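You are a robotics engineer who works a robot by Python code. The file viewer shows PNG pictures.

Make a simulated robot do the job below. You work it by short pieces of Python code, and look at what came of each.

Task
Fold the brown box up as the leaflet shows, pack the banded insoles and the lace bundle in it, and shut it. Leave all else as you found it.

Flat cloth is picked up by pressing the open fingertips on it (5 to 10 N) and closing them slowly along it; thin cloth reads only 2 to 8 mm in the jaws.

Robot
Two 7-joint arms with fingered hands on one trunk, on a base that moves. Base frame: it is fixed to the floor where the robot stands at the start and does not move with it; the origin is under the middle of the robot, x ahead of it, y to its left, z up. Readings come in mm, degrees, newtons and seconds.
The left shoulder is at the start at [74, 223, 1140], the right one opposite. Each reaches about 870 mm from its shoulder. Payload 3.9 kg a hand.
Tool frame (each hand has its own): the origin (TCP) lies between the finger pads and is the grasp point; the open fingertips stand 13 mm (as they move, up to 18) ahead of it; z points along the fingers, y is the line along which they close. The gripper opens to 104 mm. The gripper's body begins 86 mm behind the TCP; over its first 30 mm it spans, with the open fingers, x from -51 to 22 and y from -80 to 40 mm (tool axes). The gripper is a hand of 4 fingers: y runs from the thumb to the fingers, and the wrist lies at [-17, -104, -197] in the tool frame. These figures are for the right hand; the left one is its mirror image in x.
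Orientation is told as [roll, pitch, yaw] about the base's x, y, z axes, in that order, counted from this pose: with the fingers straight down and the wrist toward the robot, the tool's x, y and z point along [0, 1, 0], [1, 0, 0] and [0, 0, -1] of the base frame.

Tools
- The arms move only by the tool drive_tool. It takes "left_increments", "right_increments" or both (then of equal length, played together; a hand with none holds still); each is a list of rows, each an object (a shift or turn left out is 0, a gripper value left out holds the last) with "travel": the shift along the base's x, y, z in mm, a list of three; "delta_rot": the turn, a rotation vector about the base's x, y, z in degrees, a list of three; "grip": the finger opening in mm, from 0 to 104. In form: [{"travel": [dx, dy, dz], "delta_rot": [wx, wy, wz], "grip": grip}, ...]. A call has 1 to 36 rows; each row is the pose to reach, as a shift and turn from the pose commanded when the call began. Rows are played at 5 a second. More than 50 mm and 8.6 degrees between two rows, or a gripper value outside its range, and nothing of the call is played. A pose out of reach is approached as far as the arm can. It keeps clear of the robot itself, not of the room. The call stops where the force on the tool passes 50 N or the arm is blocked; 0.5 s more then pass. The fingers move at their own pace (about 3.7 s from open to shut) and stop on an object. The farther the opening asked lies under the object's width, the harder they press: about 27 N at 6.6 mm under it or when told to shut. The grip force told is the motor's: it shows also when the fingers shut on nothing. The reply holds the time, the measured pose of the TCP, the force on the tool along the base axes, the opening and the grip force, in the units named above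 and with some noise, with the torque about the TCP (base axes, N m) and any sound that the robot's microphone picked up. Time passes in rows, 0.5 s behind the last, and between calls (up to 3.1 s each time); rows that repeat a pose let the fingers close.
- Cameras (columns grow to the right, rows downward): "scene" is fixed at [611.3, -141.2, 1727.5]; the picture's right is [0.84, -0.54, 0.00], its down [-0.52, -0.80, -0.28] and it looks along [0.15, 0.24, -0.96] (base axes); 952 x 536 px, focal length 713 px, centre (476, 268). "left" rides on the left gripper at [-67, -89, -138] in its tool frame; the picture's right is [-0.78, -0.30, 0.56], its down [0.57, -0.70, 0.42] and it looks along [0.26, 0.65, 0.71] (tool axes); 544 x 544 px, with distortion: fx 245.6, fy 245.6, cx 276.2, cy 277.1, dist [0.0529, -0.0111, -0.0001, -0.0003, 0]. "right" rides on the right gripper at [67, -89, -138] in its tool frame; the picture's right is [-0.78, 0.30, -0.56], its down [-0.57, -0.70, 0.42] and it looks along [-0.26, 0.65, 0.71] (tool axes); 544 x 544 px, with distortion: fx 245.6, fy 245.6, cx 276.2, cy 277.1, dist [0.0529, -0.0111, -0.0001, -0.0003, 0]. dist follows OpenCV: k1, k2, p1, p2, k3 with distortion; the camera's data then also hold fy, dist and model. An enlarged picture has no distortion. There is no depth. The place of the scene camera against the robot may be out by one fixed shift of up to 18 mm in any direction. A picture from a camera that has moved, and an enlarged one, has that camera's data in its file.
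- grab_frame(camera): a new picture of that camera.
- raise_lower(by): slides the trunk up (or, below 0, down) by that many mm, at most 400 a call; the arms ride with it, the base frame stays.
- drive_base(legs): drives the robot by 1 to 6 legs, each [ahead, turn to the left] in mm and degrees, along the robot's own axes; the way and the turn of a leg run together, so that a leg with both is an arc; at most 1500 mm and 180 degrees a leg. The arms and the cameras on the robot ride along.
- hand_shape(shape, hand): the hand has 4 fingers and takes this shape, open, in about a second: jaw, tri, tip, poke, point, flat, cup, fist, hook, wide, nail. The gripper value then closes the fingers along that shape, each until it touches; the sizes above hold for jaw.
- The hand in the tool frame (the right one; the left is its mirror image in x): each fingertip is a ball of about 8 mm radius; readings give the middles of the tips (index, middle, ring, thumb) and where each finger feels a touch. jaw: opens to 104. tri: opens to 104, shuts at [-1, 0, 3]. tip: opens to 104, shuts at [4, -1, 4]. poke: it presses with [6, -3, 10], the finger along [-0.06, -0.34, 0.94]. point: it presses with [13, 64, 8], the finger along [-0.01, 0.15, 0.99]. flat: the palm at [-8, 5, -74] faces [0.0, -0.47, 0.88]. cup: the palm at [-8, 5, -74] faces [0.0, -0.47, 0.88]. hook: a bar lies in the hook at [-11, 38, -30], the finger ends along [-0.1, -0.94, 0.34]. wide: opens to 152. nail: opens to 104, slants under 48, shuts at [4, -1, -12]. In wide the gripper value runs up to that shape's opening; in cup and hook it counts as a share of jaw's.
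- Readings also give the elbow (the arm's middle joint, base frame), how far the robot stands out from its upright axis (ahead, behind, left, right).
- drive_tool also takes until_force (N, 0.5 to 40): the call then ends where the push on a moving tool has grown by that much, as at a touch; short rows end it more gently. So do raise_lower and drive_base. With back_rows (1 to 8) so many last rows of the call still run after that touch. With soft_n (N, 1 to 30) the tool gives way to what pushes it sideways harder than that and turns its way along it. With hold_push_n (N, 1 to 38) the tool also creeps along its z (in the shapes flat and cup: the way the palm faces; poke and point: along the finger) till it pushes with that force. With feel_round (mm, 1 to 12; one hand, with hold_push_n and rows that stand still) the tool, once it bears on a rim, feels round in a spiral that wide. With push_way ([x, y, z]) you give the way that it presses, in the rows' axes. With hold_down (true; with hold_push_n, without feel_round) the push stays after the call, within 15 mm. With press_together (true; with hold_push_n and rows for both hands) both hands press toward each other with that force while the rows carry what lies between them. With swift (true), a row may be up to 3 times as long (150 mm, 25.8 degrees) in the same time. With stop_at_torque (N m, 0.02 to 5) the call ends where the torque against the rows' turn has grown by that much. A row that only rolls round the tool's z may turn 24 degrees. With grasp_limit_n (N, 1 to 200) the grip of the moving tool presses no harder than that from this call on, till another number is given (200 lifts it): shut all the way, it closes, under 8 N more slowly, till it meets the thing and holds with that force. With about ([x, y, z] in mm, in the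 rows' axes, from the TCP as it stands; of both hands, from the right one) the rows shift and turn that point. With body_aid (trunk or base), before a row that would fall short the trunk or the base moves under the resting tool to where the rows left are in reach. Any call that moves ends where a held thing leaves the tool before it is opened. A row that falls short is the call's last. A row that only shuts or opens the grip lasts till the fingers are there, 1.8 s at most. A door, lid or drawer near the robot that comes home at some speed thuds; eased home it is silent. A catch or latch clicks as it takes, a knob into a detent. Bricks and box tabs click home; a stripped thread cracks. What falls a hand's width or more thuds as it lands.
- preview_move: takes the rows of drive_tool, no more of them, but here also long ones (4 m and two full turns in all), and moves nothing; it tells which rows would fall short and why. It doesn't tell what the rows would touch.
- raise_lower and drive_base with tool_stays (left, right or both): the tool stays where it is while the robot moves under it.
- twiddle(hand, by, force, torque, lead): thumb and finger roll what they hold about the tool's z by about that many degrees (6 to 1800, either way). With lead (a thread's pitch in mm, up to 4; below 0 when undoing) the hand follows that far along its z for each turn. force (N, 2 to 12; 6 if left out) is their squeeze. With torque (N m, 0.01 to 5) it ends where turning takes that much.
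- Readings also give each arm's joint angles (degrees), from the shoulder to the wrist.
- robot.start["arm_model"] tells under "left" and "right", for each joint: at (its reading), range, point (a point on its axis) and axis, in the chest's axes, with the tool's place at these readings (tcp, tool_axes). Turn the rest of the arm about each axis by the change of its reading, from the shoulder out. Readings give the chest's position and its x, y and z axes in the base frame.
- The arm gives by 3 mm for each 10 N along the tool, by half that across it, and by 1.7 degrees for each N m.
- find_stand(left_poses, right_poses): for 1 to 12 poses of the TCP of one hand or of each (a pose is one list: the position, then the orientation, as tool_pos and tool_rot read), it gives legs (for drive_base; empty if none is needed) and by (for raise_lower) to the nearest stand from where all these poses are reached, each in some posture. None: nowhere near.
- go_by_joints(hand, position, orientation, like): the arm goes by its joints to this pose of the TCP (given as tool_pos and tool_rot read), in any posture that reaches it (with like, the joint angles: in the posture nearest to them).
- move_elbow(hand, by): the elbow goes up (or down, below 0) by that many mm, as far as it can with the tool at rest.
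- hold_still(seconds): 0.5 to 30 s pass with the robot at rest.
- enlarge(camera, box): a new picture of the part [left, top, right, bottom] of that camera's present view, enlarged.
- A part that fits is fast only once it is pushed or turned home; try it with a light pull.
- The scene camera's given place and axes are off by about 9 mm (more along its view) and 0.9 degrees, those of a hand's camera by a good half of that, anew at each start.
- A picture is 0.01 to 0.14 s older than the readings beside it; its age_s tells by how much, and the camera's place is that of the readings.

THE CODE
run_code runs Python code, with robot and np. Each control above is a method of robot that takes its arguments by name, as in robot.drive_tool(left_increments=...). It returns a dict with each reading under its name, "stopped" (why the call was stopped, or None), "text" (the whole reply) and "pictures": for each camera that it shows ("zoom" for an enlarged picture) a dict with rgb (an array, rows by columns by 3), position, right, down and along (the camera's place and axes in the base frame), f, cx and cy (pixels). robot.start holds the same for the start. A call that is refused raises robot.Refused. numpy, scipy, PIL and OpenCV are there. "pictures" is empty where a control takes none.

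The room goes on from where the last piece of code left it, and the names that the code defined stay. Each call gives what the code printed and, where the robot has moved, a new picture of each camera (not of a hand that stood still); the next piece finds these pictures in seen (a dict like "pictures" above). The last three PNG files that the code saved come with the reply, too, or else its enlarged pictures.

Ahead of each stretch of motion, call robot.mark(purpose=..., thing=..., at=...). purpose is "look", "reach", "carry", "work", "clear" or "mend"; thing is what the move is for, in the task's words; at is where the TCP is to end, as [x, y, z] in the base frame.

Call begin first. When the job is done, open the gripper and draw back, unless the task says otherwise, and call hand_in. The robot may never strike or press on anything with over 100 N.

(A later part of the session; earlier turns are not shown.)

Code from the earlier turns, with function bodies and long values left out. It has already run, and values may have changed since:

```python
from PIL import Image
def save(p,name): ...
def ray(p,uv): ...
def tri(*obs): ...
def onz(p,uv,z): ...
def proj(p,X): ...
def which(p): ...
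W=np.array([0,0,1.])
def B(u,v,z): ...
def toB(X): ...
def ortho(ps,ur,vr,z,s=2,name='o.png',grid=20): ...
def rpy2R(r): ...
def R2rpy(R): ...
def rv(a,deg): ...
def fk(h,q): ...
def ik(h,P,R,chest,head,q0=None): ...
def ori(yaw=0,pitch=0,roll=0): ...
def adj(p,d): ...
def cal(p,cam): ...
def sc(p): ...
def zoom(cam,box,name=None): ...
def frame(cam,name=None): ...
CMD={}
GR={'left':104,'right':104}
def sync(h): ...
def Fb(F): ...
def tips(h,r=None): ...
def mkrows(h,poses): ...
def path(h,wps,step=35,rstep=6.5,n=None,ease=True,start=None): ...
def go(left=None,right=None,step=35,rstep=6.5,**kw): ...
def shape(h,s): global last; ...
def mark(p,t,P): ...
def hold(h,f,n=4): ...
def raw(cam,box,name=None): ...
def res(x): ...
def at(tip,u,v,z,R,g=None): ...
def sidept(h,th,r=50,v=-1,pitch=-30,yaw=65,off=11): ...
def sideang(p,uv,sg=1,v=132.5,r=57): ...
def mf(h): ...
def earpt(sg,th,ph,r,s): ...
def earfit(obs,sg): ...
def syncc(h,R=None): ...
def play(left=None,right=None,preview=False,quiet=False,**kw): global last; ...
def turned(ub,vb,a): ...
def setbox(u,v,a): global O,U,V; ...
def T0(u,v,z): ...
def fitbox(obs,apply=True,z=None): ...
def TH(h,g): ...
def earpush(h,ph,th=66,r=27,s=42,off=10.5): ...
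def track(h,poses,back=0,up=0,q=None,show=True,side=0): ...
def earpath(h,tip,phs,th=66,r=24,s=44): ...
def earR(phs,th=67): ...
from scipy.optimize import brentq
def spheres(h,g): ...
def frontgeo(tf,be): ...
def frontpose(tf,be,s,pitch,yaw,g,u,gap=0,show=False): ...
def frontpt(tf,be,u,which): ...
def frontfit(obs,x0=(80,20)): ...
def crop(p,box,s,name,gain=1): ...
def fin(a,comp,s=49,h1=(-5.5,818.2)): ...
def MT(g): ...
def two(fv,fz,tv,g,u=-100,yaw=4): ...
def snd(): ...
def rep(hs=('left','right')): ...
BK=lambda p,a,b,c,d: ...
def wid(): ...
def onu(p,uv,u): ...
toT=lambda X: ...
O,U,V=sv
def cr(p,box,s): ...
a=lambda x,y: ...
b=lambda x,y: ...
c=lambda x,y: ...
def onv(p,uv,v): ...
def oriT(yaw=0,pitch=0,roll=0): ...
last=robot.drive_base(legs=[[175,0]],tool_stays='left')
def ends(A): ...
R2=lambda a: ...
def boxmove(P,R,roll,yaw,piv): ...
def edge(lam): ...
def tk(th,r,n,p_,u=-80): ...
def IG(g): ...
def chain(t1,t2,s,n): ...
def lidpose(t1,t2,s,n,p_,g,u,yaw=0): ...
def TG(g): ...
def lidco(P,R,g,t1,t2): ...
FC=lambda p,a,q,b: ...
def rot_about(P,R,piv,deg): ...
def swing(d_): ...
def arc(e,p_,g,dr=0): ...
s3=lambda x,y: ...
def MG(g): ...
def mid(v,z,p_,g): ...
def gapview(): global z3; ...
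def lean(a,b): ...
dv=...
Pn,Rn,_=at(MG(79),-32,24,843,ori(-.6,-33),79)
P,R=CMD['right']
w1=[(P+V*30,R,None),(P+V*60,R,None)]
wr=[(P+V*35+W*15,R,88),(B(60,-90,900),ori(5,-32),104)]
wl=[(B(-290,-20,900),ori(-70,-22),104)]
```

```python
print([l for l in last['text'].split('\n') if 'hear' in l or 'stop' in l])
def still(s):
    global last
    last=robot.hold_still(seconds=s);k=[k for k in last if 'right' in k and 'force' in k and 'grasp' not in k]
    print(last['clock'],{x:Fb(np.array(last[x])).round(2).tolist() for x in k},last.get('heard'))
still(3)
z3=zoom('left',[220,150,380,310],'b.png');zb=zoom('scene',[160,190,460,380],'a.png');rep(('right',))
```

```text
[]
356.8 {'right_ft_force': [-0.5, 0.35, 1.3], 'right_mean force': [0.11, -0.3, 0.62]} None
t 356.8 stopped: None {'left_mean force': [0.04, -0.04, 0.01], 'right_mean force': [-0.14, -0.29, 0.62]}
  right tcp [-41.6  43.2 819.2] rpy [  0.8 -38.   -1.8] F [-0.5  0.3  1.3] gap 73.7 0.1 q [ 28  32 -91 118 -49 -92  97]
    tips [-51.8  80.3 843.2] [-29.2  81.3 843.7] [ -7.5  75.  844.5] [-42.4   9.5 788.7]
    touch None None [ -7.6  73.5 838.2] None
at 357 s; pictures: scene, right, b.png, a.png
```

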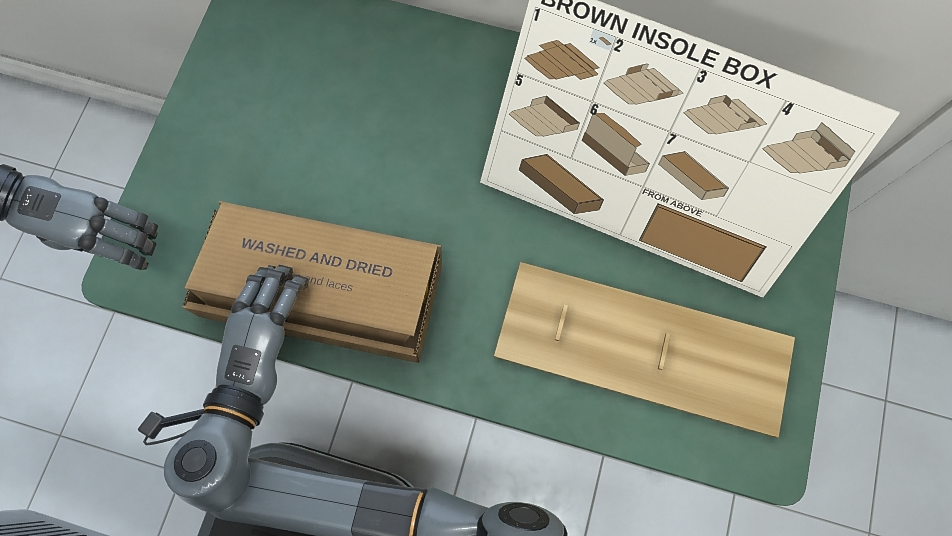

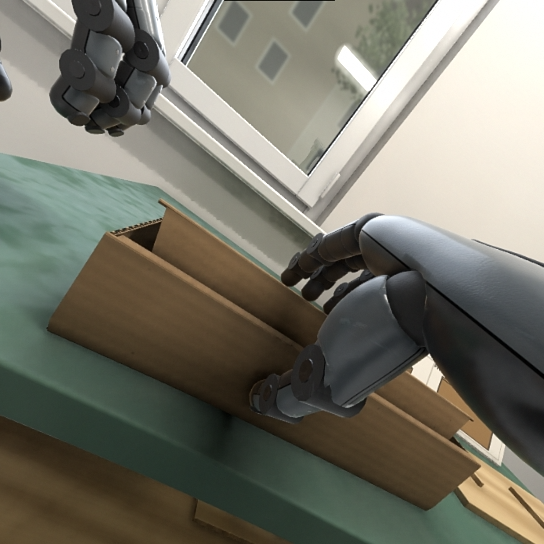

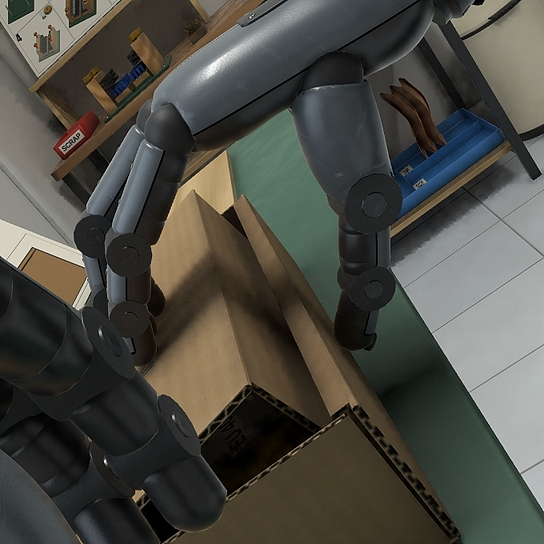

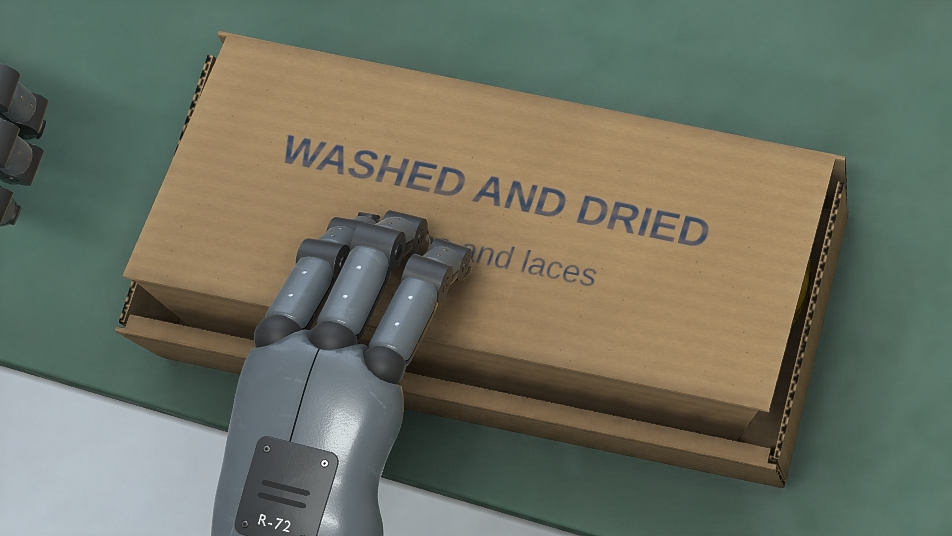

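```python
sync('right');P,R=CMD['right'];Mt=np.array(last['right_fingertips'][1]);Mc=toB(P+R@Mt);print(Mc,Mt)
GR['right']=74
mark('mend','lid of the brown box',P-W*12)
Rp=[mid(Mc[1]-a,Mc[2]-b,p_,g) for a,b,p_,g in ((1,1,-37,80),(2.5,4,-35,84),(4,7,-33,86),(5,9.5,-31,86),(5.5,11,-30,86))]
print(toB(Rp[-1][0]+Rp[-1][1]@TG(86)))
play(right=Rp)
for s in (1,2,4): still(s)
rep(('right',))
z3=zoom('left',[250,190,350,290],'b.png');zb=zoom('scene',[160,190,460,380],'a.png')
```

```text
[-29.2  81.3 843.7] [-11.3  45.4   4.2]
[-41.7 -12.9 784.3]
t 358.3 stopped: None {}
  left tcp [-229.1   62.3  848.1] rpy [ -0.1 -25.  -90.7] F [-0.5  0.3  0.3] gap 25.3 0.1 q [ -6  48   6 120 109 -81 -65]
    tips [-208.8   53.1  852.3] [-210.1   73.   853.3] [-210.6   93.4  856.6] [-247.    62.8  837. ]
  right tcp [-43.6  30.6 812.5] rpy [  0.3 -30.2  -0.9] F [1.3 1.1 1.1] gap 85.3 0.0 q [ 26  32 -89 122 -42 -92  93]
    tips [-54.6  76.7 835.4] [-31.4  76.8 835. ] [ -8.4  74.1 837.9] [-44.  -12.6 784.3]
    touch [-53.8  77.1 829.6] [-32.3  76.3 828.9] None None
359.3 {'right_ft_force': [-0.01, 0.71, 1.5], 'right_mean force': [0.37, -0.09, 1.89]} None
361.3 {'right_ft_force': [-0.21, -0.22, 1.0], 'right_mean force': [0.13, 0.24, 0.98]} None
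365.3 {'right_ft_force': [-0.02, 1.56, 2.1], 'right_mean force': [-0.05, -0.12, 1.16]} None
t 365.3 stopped: None {'left_mean force': [0.05, -0.09, 0.09], 'right_mean force': [-0.12, -0.05, 1.16]}
  right tcp [-43.7  30.7 812.4] rpy [  0.3 -30.1  -0.9] F [-0.   1.6  2.1] gap 85.6 0.0 q [ 26  32 -89 122 -42 -92  93]
    tips [-54.3  76.9 834.1] [-32.1  76.8 834.7] [ -8.5  74.3 837.8] [-44.1 -12.5 784.2]
    touch [-54.1  75.8 828.7] [-32.5  75.3 828.5] None None
at 365 s; pictures: scene, right, b.png, a.png
```

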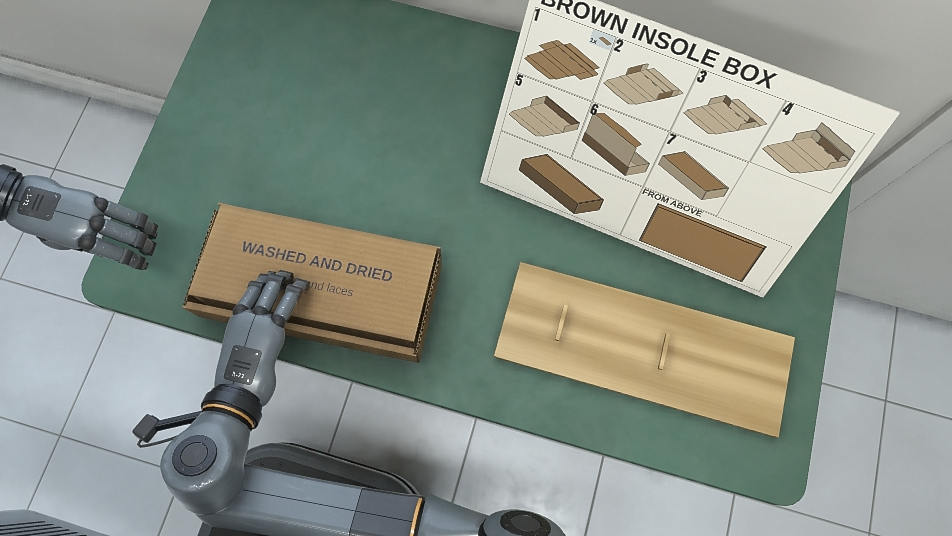

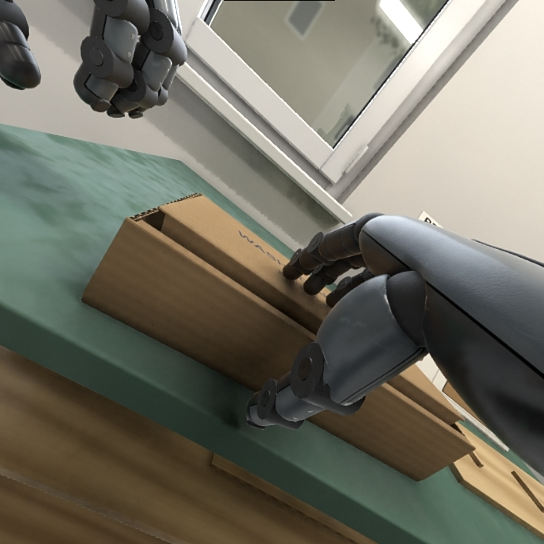

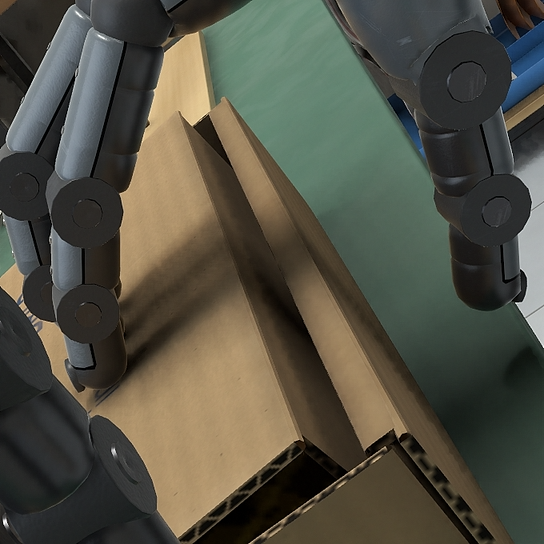

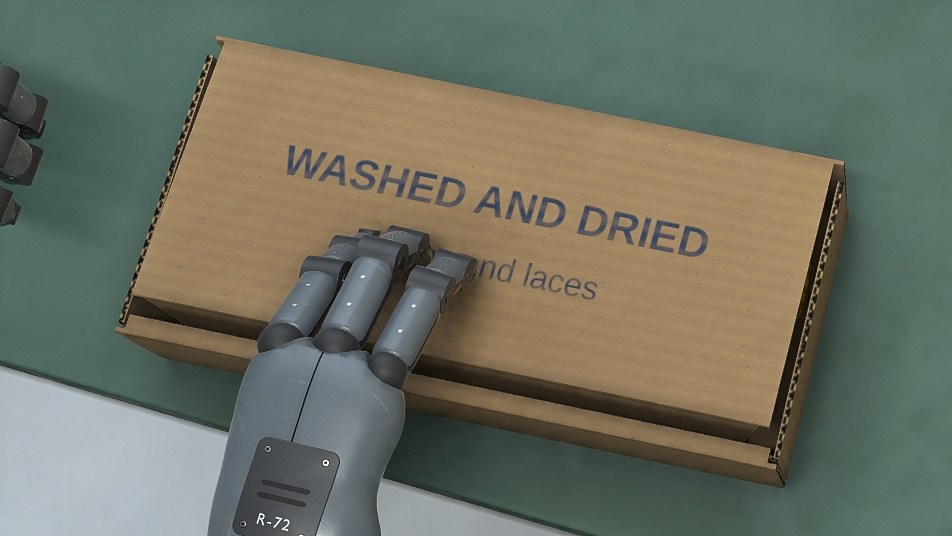

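```python
for s in (10,10): still(s)
rep(('right',))
```

```text
375.3 {'right_ft_force': [-0.21, 0.07, 1.2], 'right_mean force': [-0.04, 0.1, 1.39]} None
385.3 {'right_ft_force': [-0.14, 0.14, 1.2], 'right_mean force': [-0.19, 0.08, 1.36]} None
t 385.3 stopped: None {'left_mean force': [0.04, 0.01, -0.03], 'right_mean force': [-0.07, 0.19, 1.36]}
  right tcp [-43.6  30.7 812.1] rpy [  0.4 -30.   -0.8] F [-0.1  0.1  1.2] gap 85.3 0.2 q [ 26  32 -89 122 -42 -92  93]
    tips [-54.9  77.2 834.2] [-32.6  75.7 834.8] [ -8.5  74.4 837.3] [-44.  -12.6 784. ]
    touch [-54.1  76.  827.4] None None None
at 385 s; pictures: scene
```

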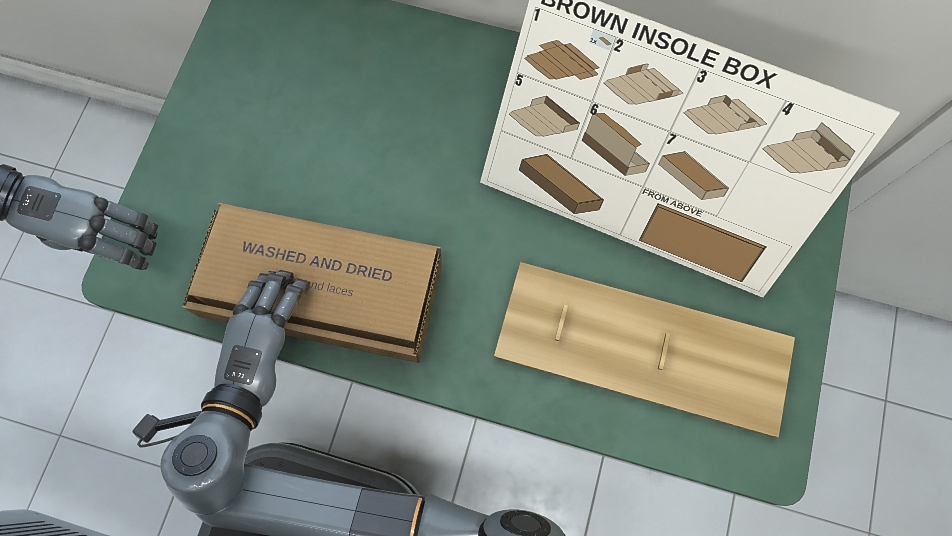

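```python
A0=np.array([toB(onz(zb,uv,821))[:2] for uv in ((102,346),(769,483))])
fitbox([(zb,(115,330),(A0[0,0],A0[0,1],821)),(zb,(778,470),(A0[1,0],A0[1,1],821))])
print('back corners',toB(onz(zb,(217,37),820)),toB(onz(zb,(846,162),820)),'front',A0)
IL=np.array([-9,20.3,4.8]);RLb=ori(-90,-15)
wl=[(B(-205,130,852),ori(-90,-22),None),at(IL,-95,166,838,RLb),at(IL,-62,158,806,RLb)]
go(left=wl,preview=True)
mark('mend','back wall of the brown box',wl[-1][0])
go(left=wl,step=25)
```

```text
box shift [2.8 7.3] turn -0.34 res [0.4 0.4]
back corners [-161.4  154.1  820. ] [141.3 161.5 820. ] front [[-160.3    9.2]
 [ 146.7   15.4]]
preview: ['every row is in reach']
t 388.0 stopped: None {}
  left tcp [-82.7 166.9 807.3] rpy [ -0.1 -15.  -89.8] F [-1.   1.6  2.9] gap 24.2 0.0 q [ 25  36 -25 102  84 -72 -52]
    tips [-63.8 159.3 808.6] [-63.2 177.9 809.2] [-63.5 198.3 812.5] [-102.3  167.   799.4]
    touch [-58.5 150.8 818.6] None None None
  right tcp [-46.6  22.8 812.3] rpy [  0.4 -30.1  -0.5] F [ 0.2 -0.5  0.8] gap 85.3 0.1 q [ 26  32 -89 122 -42 -92  93]
    tips [-56.9  68.  834.2] [-35.3  67.9 833.7] [-11.8  66.7 837.6] [-46.7 -20.4 784.1]
    touch [-56.6  67.7 827.1] None None None
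at 388 s; pictures: scene, left
```

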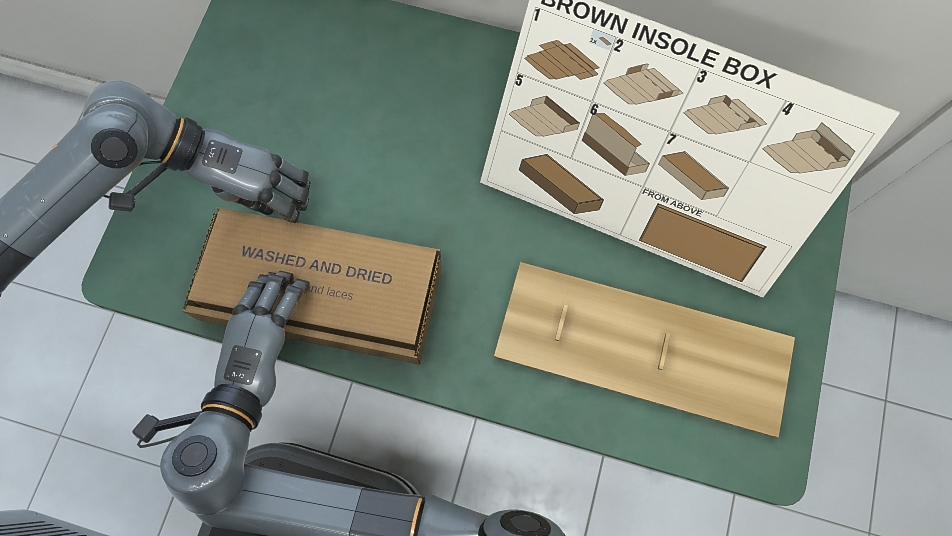

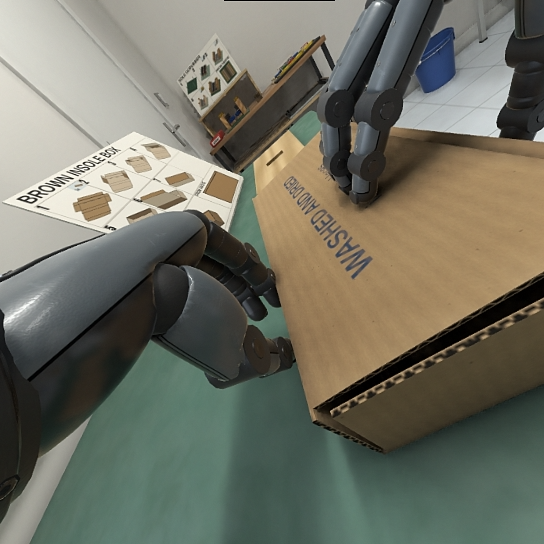

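```python
zb=zoom('scene',[160,190,460,380],'a.png');z3=zoom('left',[280,350,400,470],'b.png');z1=zoom('right',[70,170,230,330],'c.png')
```

```text
at 388 s; pictures: a.png, b.png, c.png
```

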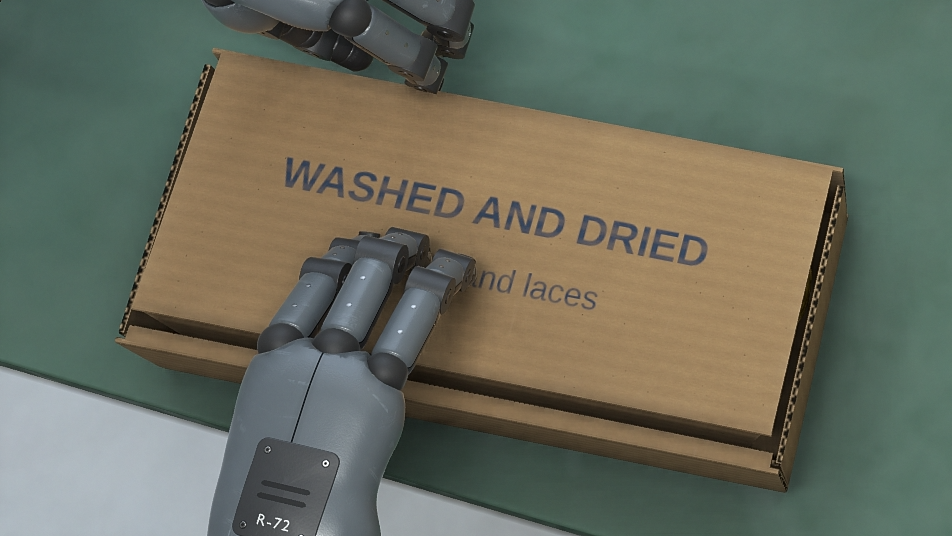

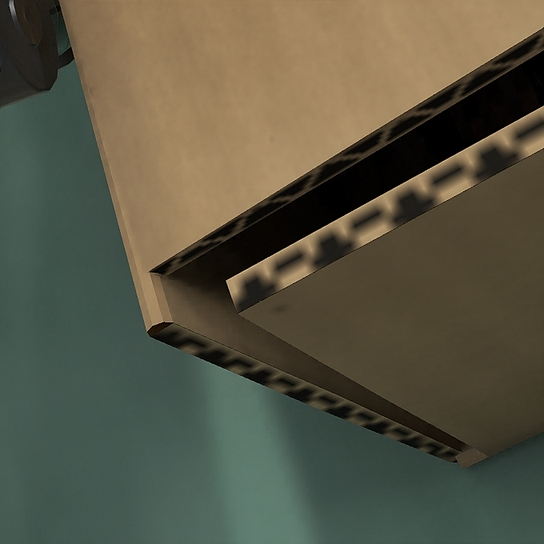

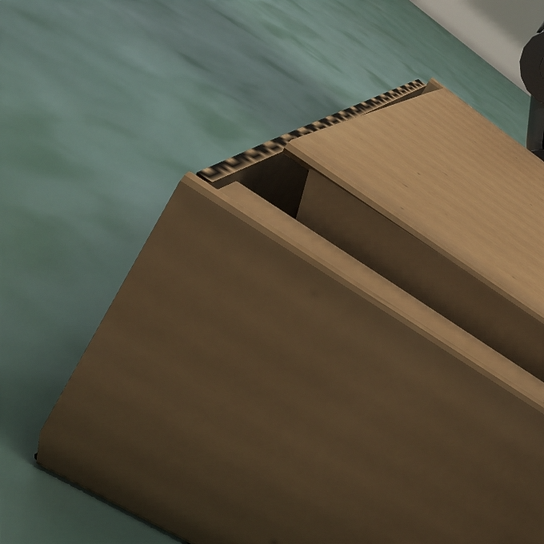

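```python
fitbox([(zb,(114,341),(-153.5,-3,821)),(zb,(778,475),(153.5,-3,821))])
print(tips('right'),tips('left'),toB(onz(z3,(239,313),819.5)),toB(onz(z3,(170,323),819.5)))
P,R=CMD['right'];Mc=toB(P+R@MG(86));print(Mc,toB(P+R@TG(86)))
def mid(v,z,p_,g): return at(MG(g),Mc[0],v,z,ori(-.6,p_),g)
gt=brentq(lambda g:toB(mid(Mc[1]-4,Mc[2],-31,g)[0]+ori(-.6,-31)@TG(g))[1]+10,30,90);print(gt)
gs=np.linspace(86,gt,5)[1:]
Rp=[mid(Mc[1]-1,Mc[2],-31,g) for g in gs]+[mid(Mc[1]-d,Mc[2],-31,gt) for d in (2,3,4,4)]
Pl,Rl=CMD['left']
Lp=[(Pl+W*1.5,Rl,None)]*4+[(Pl+W*1.5-V*d,Rl,None) for d in (2.5,5,7.5,9)]
play(left=Lp,right=Rp)
zb=zoom('scene',[160,190,460,380],'a.png');z3=zoom('left',[280,350,400,470],'b.png')
```

```text
box shift [-6.  11.8] turn 1.68 res [0.7 0.7]
[[-49.3  57.7 834.2]
 [-27.7  56.9 833.7]
 [ -4.2  55.1 837.6]
 [-41.7 -30.9 784.1]] [[-53.4 149.1 808.6]
 [-52.4 167.7 809.2]
 [-52.  188.1 812.5]
 [-91.8 158.  799.4]] [-151.8  132.8  819.5] [-149.8  139.4  819.5]
[-24.8  57.2 832.7] [-39.4 -31.1 784.3]
57.98895712909388
t 390.1 stopped: None {}
  left tcp [-71.7 149.7 807. ] rpy [ -0.1 -15.1 -91.4] F [0.1 4.7 0. ] gap 24.5 0.2 q [ 23  36 -25 104  84 -72 -51]
    tips [-53.  141.6 808.4] [-52.  160.2 808.9] [-51.7 180.6 812.3] [-91.3 150.4 799.1]
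    touch [-50.6 134.1 813.6] None None None
  right tcp [-37.4  19.4 818.3] rpy [  0.  -31.   -0.5] F [-0.7 -2.9  1.1] gap 63.8 4.9 q [ 27  34 -89 123 -41 -91  93]
    tips [-47.5  54.4 835.3] [-25.9  55.8 835.8] [ -4.7  47.7 835.6] [-36.1 -13.2 795.2]
    touch [-47.6  53.4 828.1] [-25.   58.9 827.4] None [-37.1  -5.8 795. ]
at 390 s; pictures: scene, right, left, a.png, b.png
```

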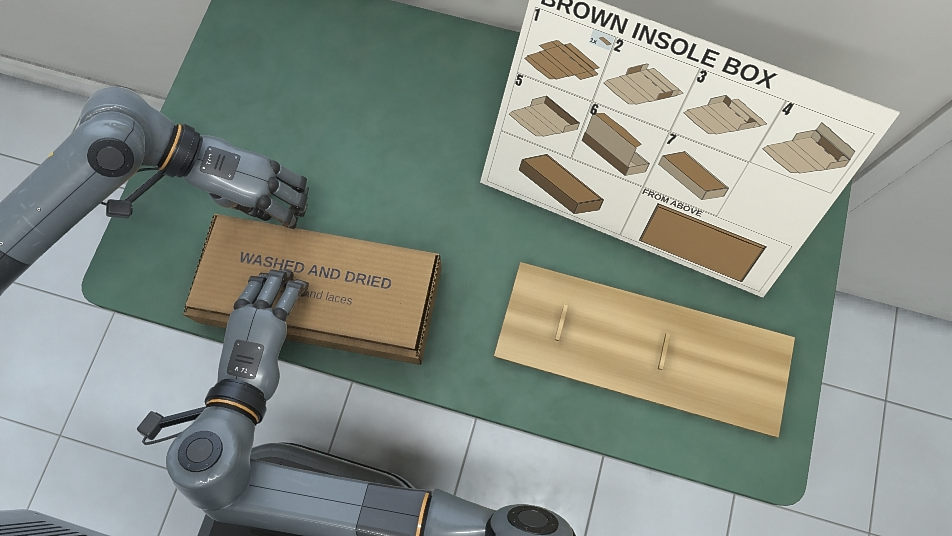

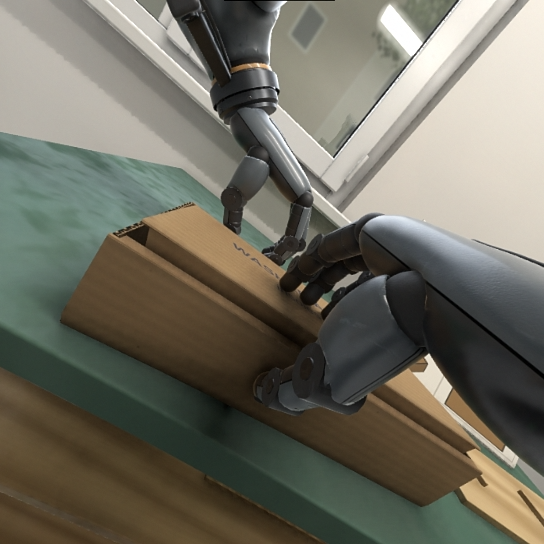

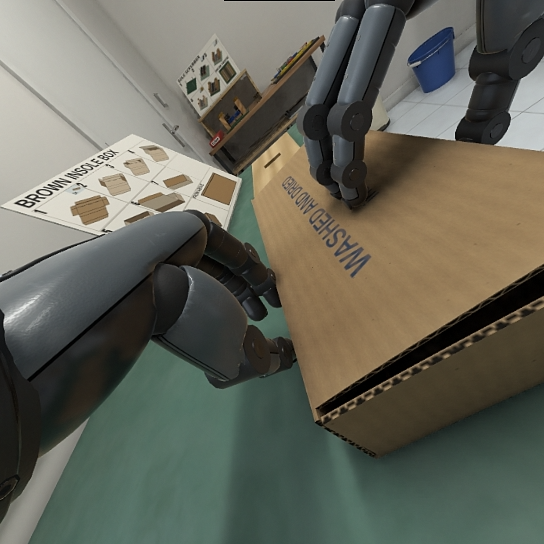

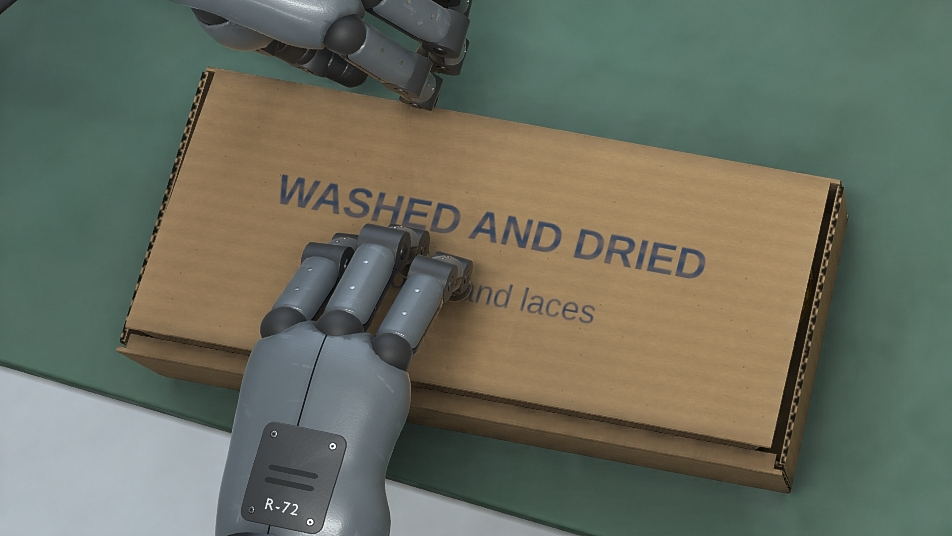

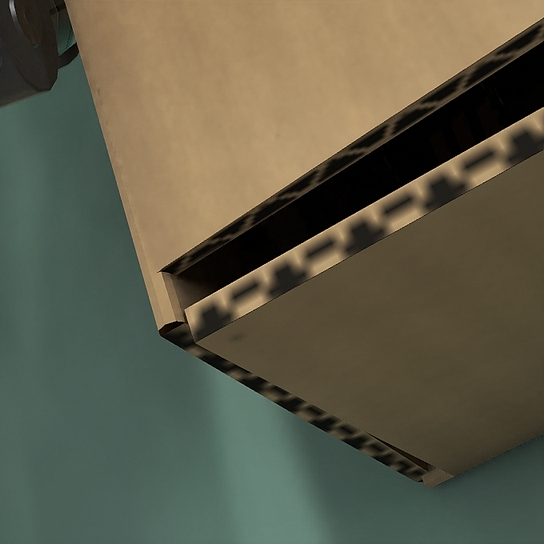

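```python
P,R=CMD['right']
ds=list(np.arange(.6,7.3,.45))+[8,9,10.5,12.5,15,18,21,24,27,30]
mark('work','lid of the brown box',P-W*8)
play(right=[(P-W*d,R,None) for d in ds],until_force=20)
zb=zoom('scene',[160,190,460,380],'a.png');z1=zoom('right',[70,160,230,320],'c.png')
```

```text
t 395.1 stopped: stopped in row 23 (right hand): the force on the tool changed by as much as was asked; the commanded pose now lies on the row's line, as far along as the tool got {}
  left tcp [-73.3 150.1 806.3] rpy [  0.2 -15.  -91.1] F [-0.1  2.6  0.2] gap 25.8 0.0 q [ 23  36 -25 104  84 -71 -51]
    tips [-51.9 140.7 808.1] [-53.7 160.7 808.2] [-53.5 181.  811.7] [-93.  150.7 798.5]
    touch [-49.6 133.6 815.4] None None None
  right tcp [-37.5  17.  811.9] rpy [ -0.1 -32.2  -0.8] F [ 0.1 -2.7  3.7] gap 61.5 5.1 q [ 26  33 -89 121 -43 -90  94]
    tips [-46.4  51.3 829. ] [-26.   53.7 830.5] [ -4.8  46.7 830.7] [-38.1 -14.2 788.6]
    touch [-46.6  51.8 822.8] [-25.8  57.7 822.4] None [-37.6  -7.  789.1]
at 395 s; pictures: scene, right, a.png, c.png
```

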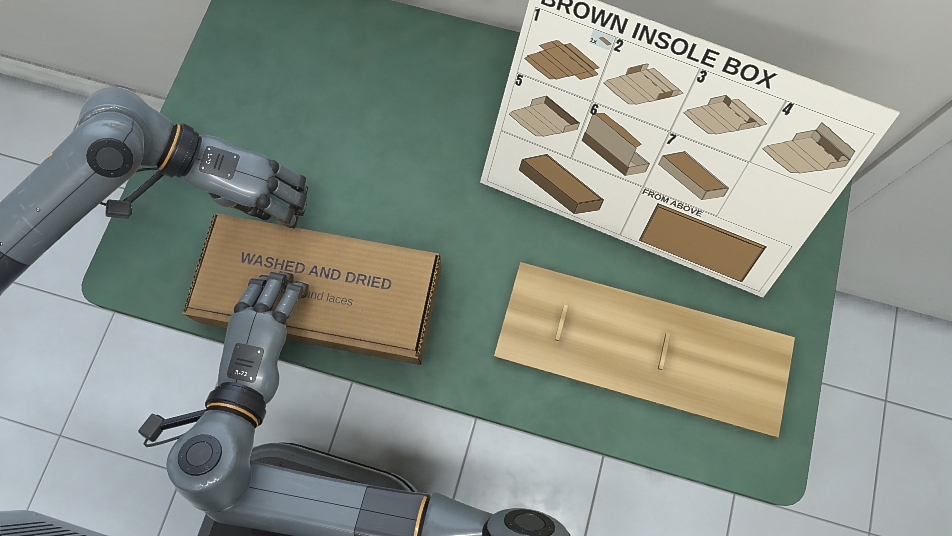

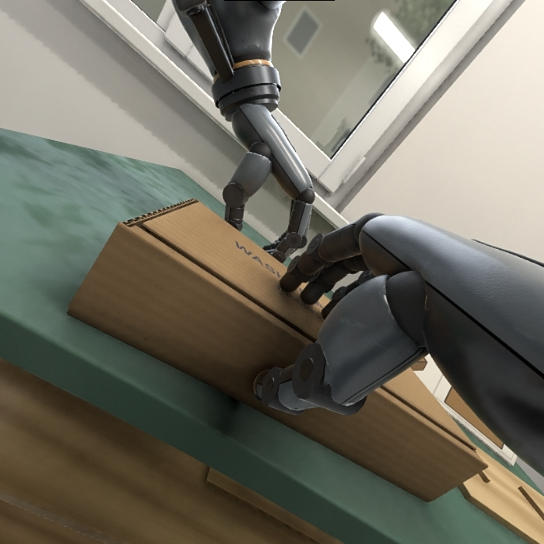

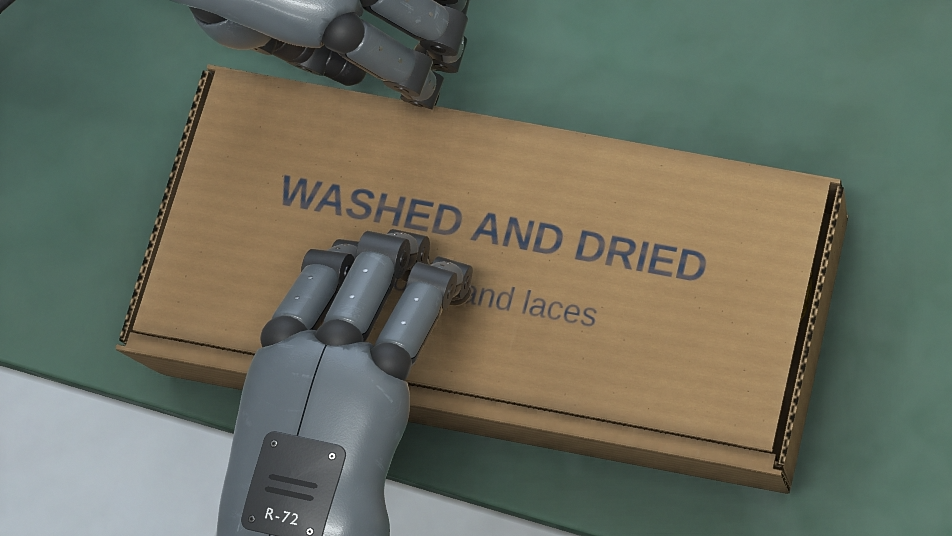

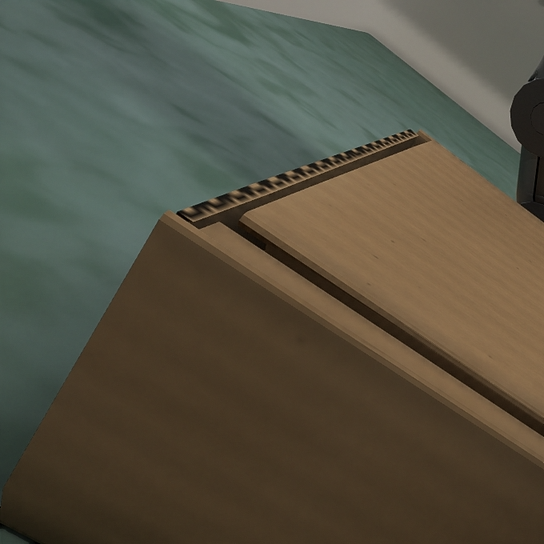

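```python
P,R=CMD['right']
play(right=[(P-W*d,R,None) for d in np.arange(2,32,2)],until_force=31)
z1=zoom('right',[100,185,180,265],'c.png')
```

```text
t 398.1 stopped: stopped in row 12 (right hand): the force on the tool changed by as much as was asked; the commanded pose now lies on the row's line, as far along as the tool got {}
  left tcp [-74.3 151.7 808.6] rpy [  0.4 -14.9 -90.7] F [0.9 3.5 0.8] gap 24.1 0.1 q [ 23  36 -25 104  83 -71 -50]
    tips [-54. 142. 809.] [-54.7 162.4 810.5] [-54.7 182.7 814.1] [-93.9 152.1 800.8]
    touch [-48.5 135.2 820.8] None None None
  right tcp [-41.2  18.3 810.2] rpy [  0.4 -34.6  -1.2] F [ 1.  -3.1  5. ] gap 60.7 4.8 q [ 26  33 -90 120 -47 -90  95]
    tips [-50.   51.8 828.8] [-29.5  54.1 830.3] [ -7.4  48.5 831.2] [-40.3  -9.9 787.2]
    touch [-50.4  51.8 821.7] [-27.4  58.5 822.3] None [-42.2  -3.7 786.8]
at 398 s; pictures: scene, c.png
```

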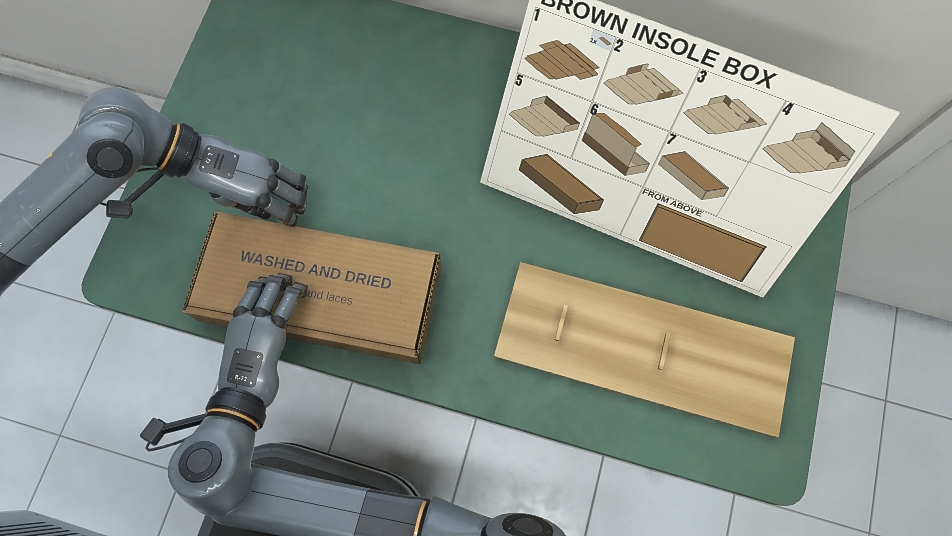

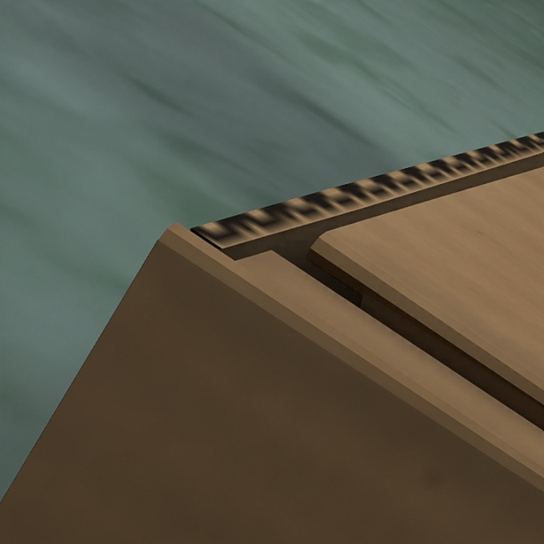

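```python
P,R=CMD['right'];print(R2rpy(R),last['right_tool_rot'],toB(P),toB(last['right_tool_pos']),GR)
yv=R[:,1]
Pl,Rl=CMD['left'];P_sq,Pl_sq=P.copy(),Pl.copy();g0=60.
Rp=[(P+V*a-yv*(g-g0)/2-W*1,R,g) for a,g in ((0,66),(2,72),(4.5,77),(7,77),(8,77))]
Lp=[(Pl+V*d,Rl,None) for d in (5,10,13,13,13)]
mark('mend','lid of the brown box',Rp[-1][0])
play(left=Lp,right=Rp)
zb=zoom('scene',[160,190,460,380],'a.png');z3=zoom('left',[280,350,400,470],'b.png')
```

```text
[  0.  -31.   44.9] [0.4, -34.6, 44.3] [-39.9  17.8 806.7] [-41.2  18.3 810.2] {'left': 24.0, 'right': 57.98895712909388}
t 399.6 stopped: None {}
  left tcp [-74.1 165.  807.1] rpy [  0.5 -14.7 -91.1] F [-0.4  0.4  0.3] gap 25.6 0.0 q [ 25  36 -25 101  84 -72 -52]
    tips [-54.9 156.7 808.5] [-54.5 175.6 809. ] [-54.3 196.  812.5] [-93.8 165.6 799.4]
  right tcp [-39.8  18.7 804.6] rpy [  0.4 -34.4  -1.1] F [1.3 0.6 6.7] gap 81.1 0.1 q [ 25  33 -90 119 -47 -89  96]
    tips [-49.9  60.7 828.7] [-27.9  61.2 828.9] [ -5.7  55.9 830.7] [-40.9 -19.3 776. ]
    touch [-49.7  61.1 822.6] [-25.9  65.5 822.1] None None
at 400 s; pictures: scene, right, left, a.png, b.png
```

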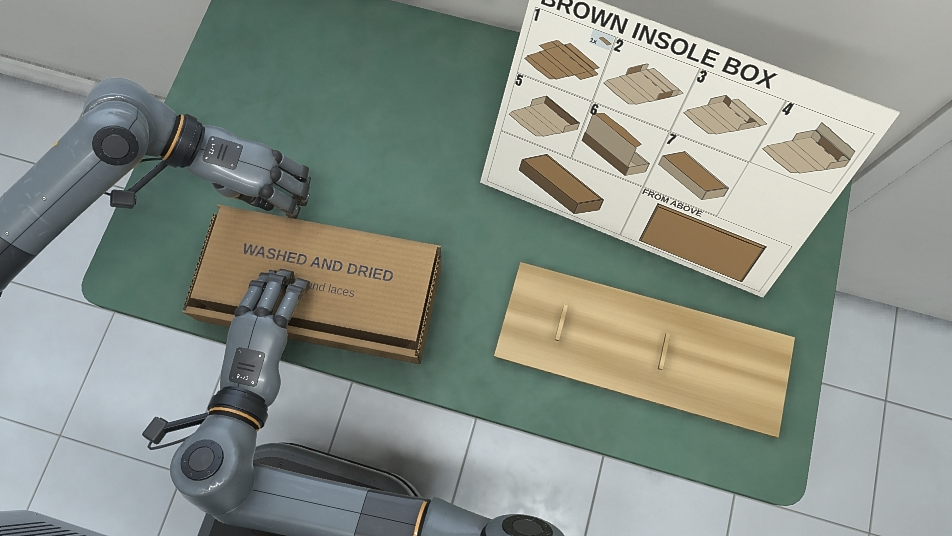

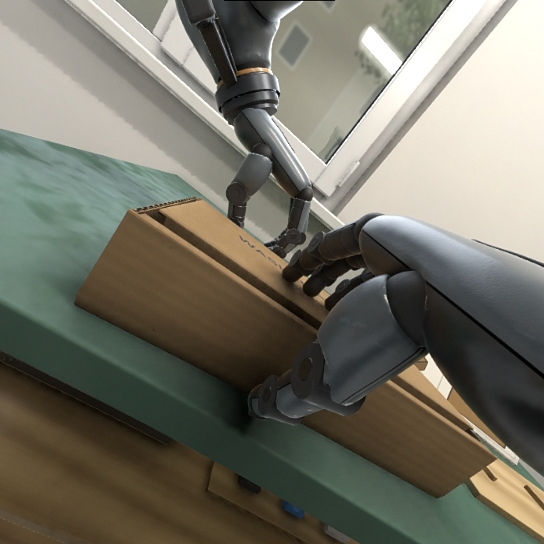

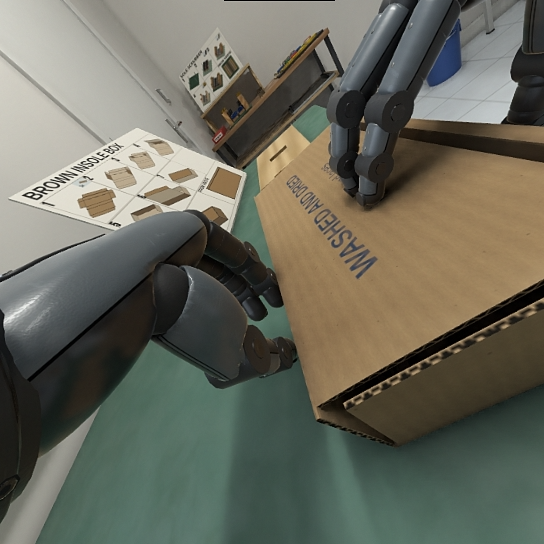

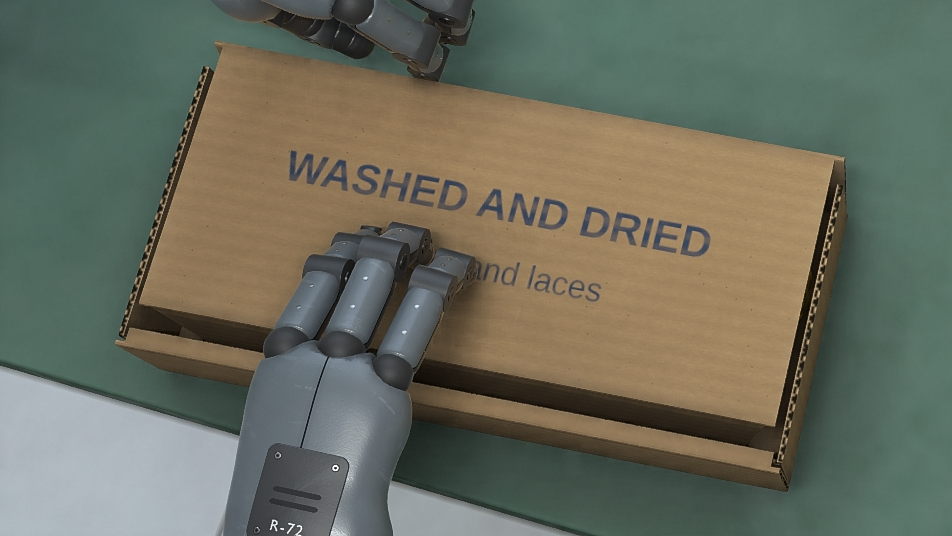

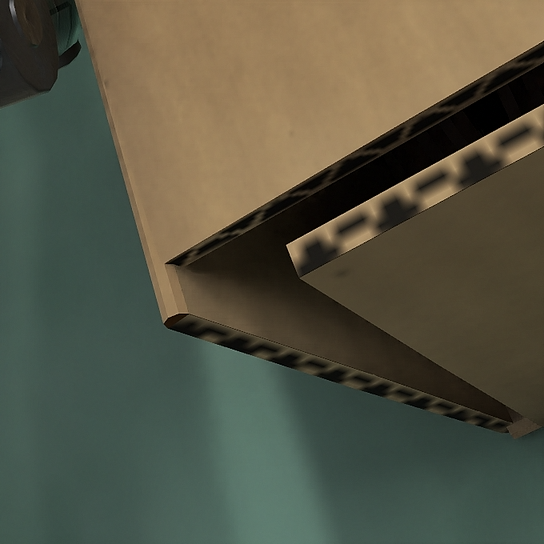

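```python
def bright(cam,box,name,n=3,gam=.45):
    zs_=[zoom(cam,box) for _ in range(n)]
    a_=np.mean([np.asarray(z['rgb']).astype(float) for z in zs_],0);Image.fromarray((255*(a_/255)**gam).astype(np.uint8)).save(name);return zs_[0]
zc=bright('scene',[175,280,255,325],'a.png');zd=bright('scene',[360,325,440,370],'b.png');z1=bright('right',[115,185,195,265],'c.png')
```

```text
at 400 s; pictures: a.png, b.png, c.png
```

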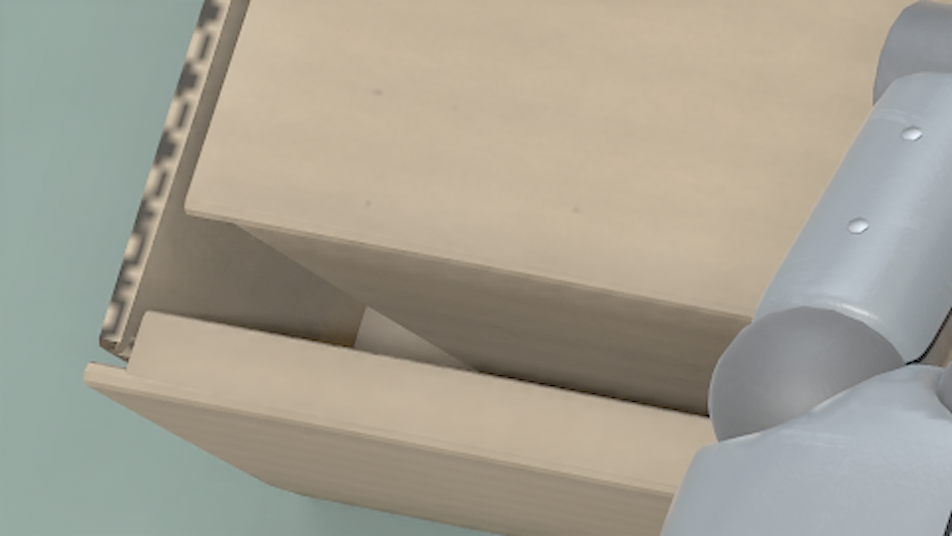

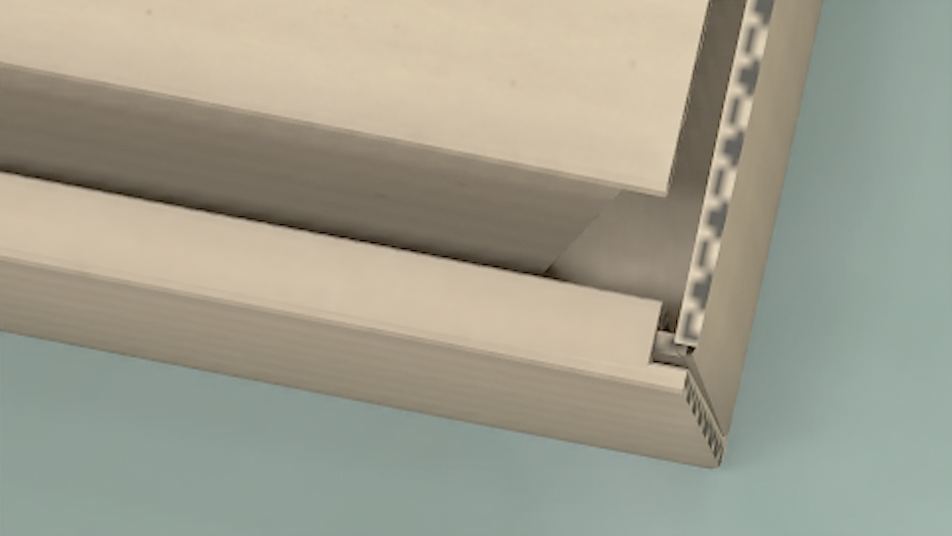

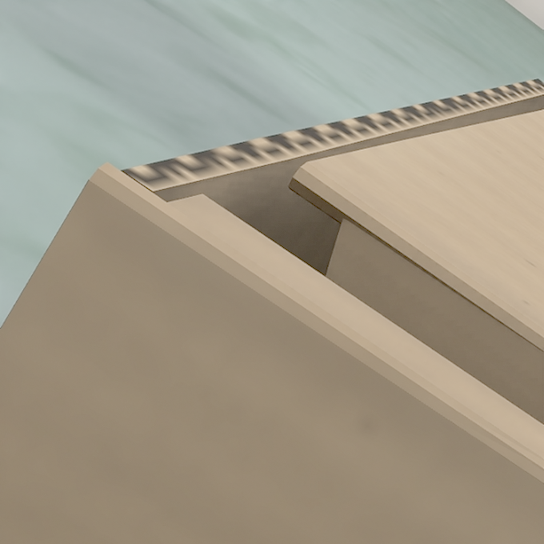

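```python
def lean2(p,a,b,sg):
    n=np.cross(ray(p,a)[1],ray(p,b)[1]);return brentq(lambda p_:n@(sg*0.237*U-np.sin(np.radians(p_))*V-np.cos(np.radians(p_))*W),-40,40)
print(lean2(zc,(232,223),(478,371),1),lean2(zd,(623,190),(545,272),-1))
print('lid front',toB(onz(zc,(185,214),821)),toB(onz(zd,(667,197),821)),'rim in',toB(onz(zc,(147,310),820)),toB(onz(zd,(662,301),820)))
```

```text
3.913724781243791 1.9791739720108328
lid front [-147.    15.4  821. ] [146.9  17.5 821. ] rim in [-148.1    4.6  820. ] [148.7   6.7 820. ]
at 400 s; pictures: none, as the robot has not moved
```

```python
Rp=[(P_sq+V*a-yv*(g-g0)/2+W*z,R,g) for a,g,z in ((7.5,72,1),(6,67,2),(4,67,2),(2,63,1.5),(1,60,1),(0,60,0),(0,60,-1))]
Lp=[(Pl_sq+V*d,Rl,None) for d in (13,11,8,5,2.5,1,0)]
mark('work','lid of the brown box',P_sq)
play(left=Lp,right=Rp)
z1=zoom('right',[100,185,180,265],'c.png')
```

```text
t 401.4 stopped: None {'heard': 'click'}
  left tcp [-73.7 153.8 807.5] rpy [  0.3 -14.8 -90.8] F [-0.6  3.3  1.9] gap 24.3 0.0 q [ 23  36 -25 104  83 -71 -51]
    tips [-53.3 145.1 808.1] [-54.1 164.4 809.4] [-54.  184.8 812.9] [-93.4 154.3 799.7]
    touch [-49.5 138.3 819.2] None None None
  right tcp [-39.8  17.1 806.6] rpy [  0.3 -33.8  -1. ] F [ 0.9 -0.8  3.2] gap 67.6 5.4 q [ 25  33 -90 120 -47 -89  95]
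    tips [-50.6  53.5 826.2] [-28.4  54.7 827. ] [ -7.   47.2 827.4] [-40.6 -14.5 781.4]
    touch [-48.9  53.3 820. ] [-27.6  59.4 820.1] [ -5.5  49.5 820.1] [-40.4  -7.2 781.9]
SOUND ['heard: click']
at 401 s; pictures: scene, right, left, c.png
```

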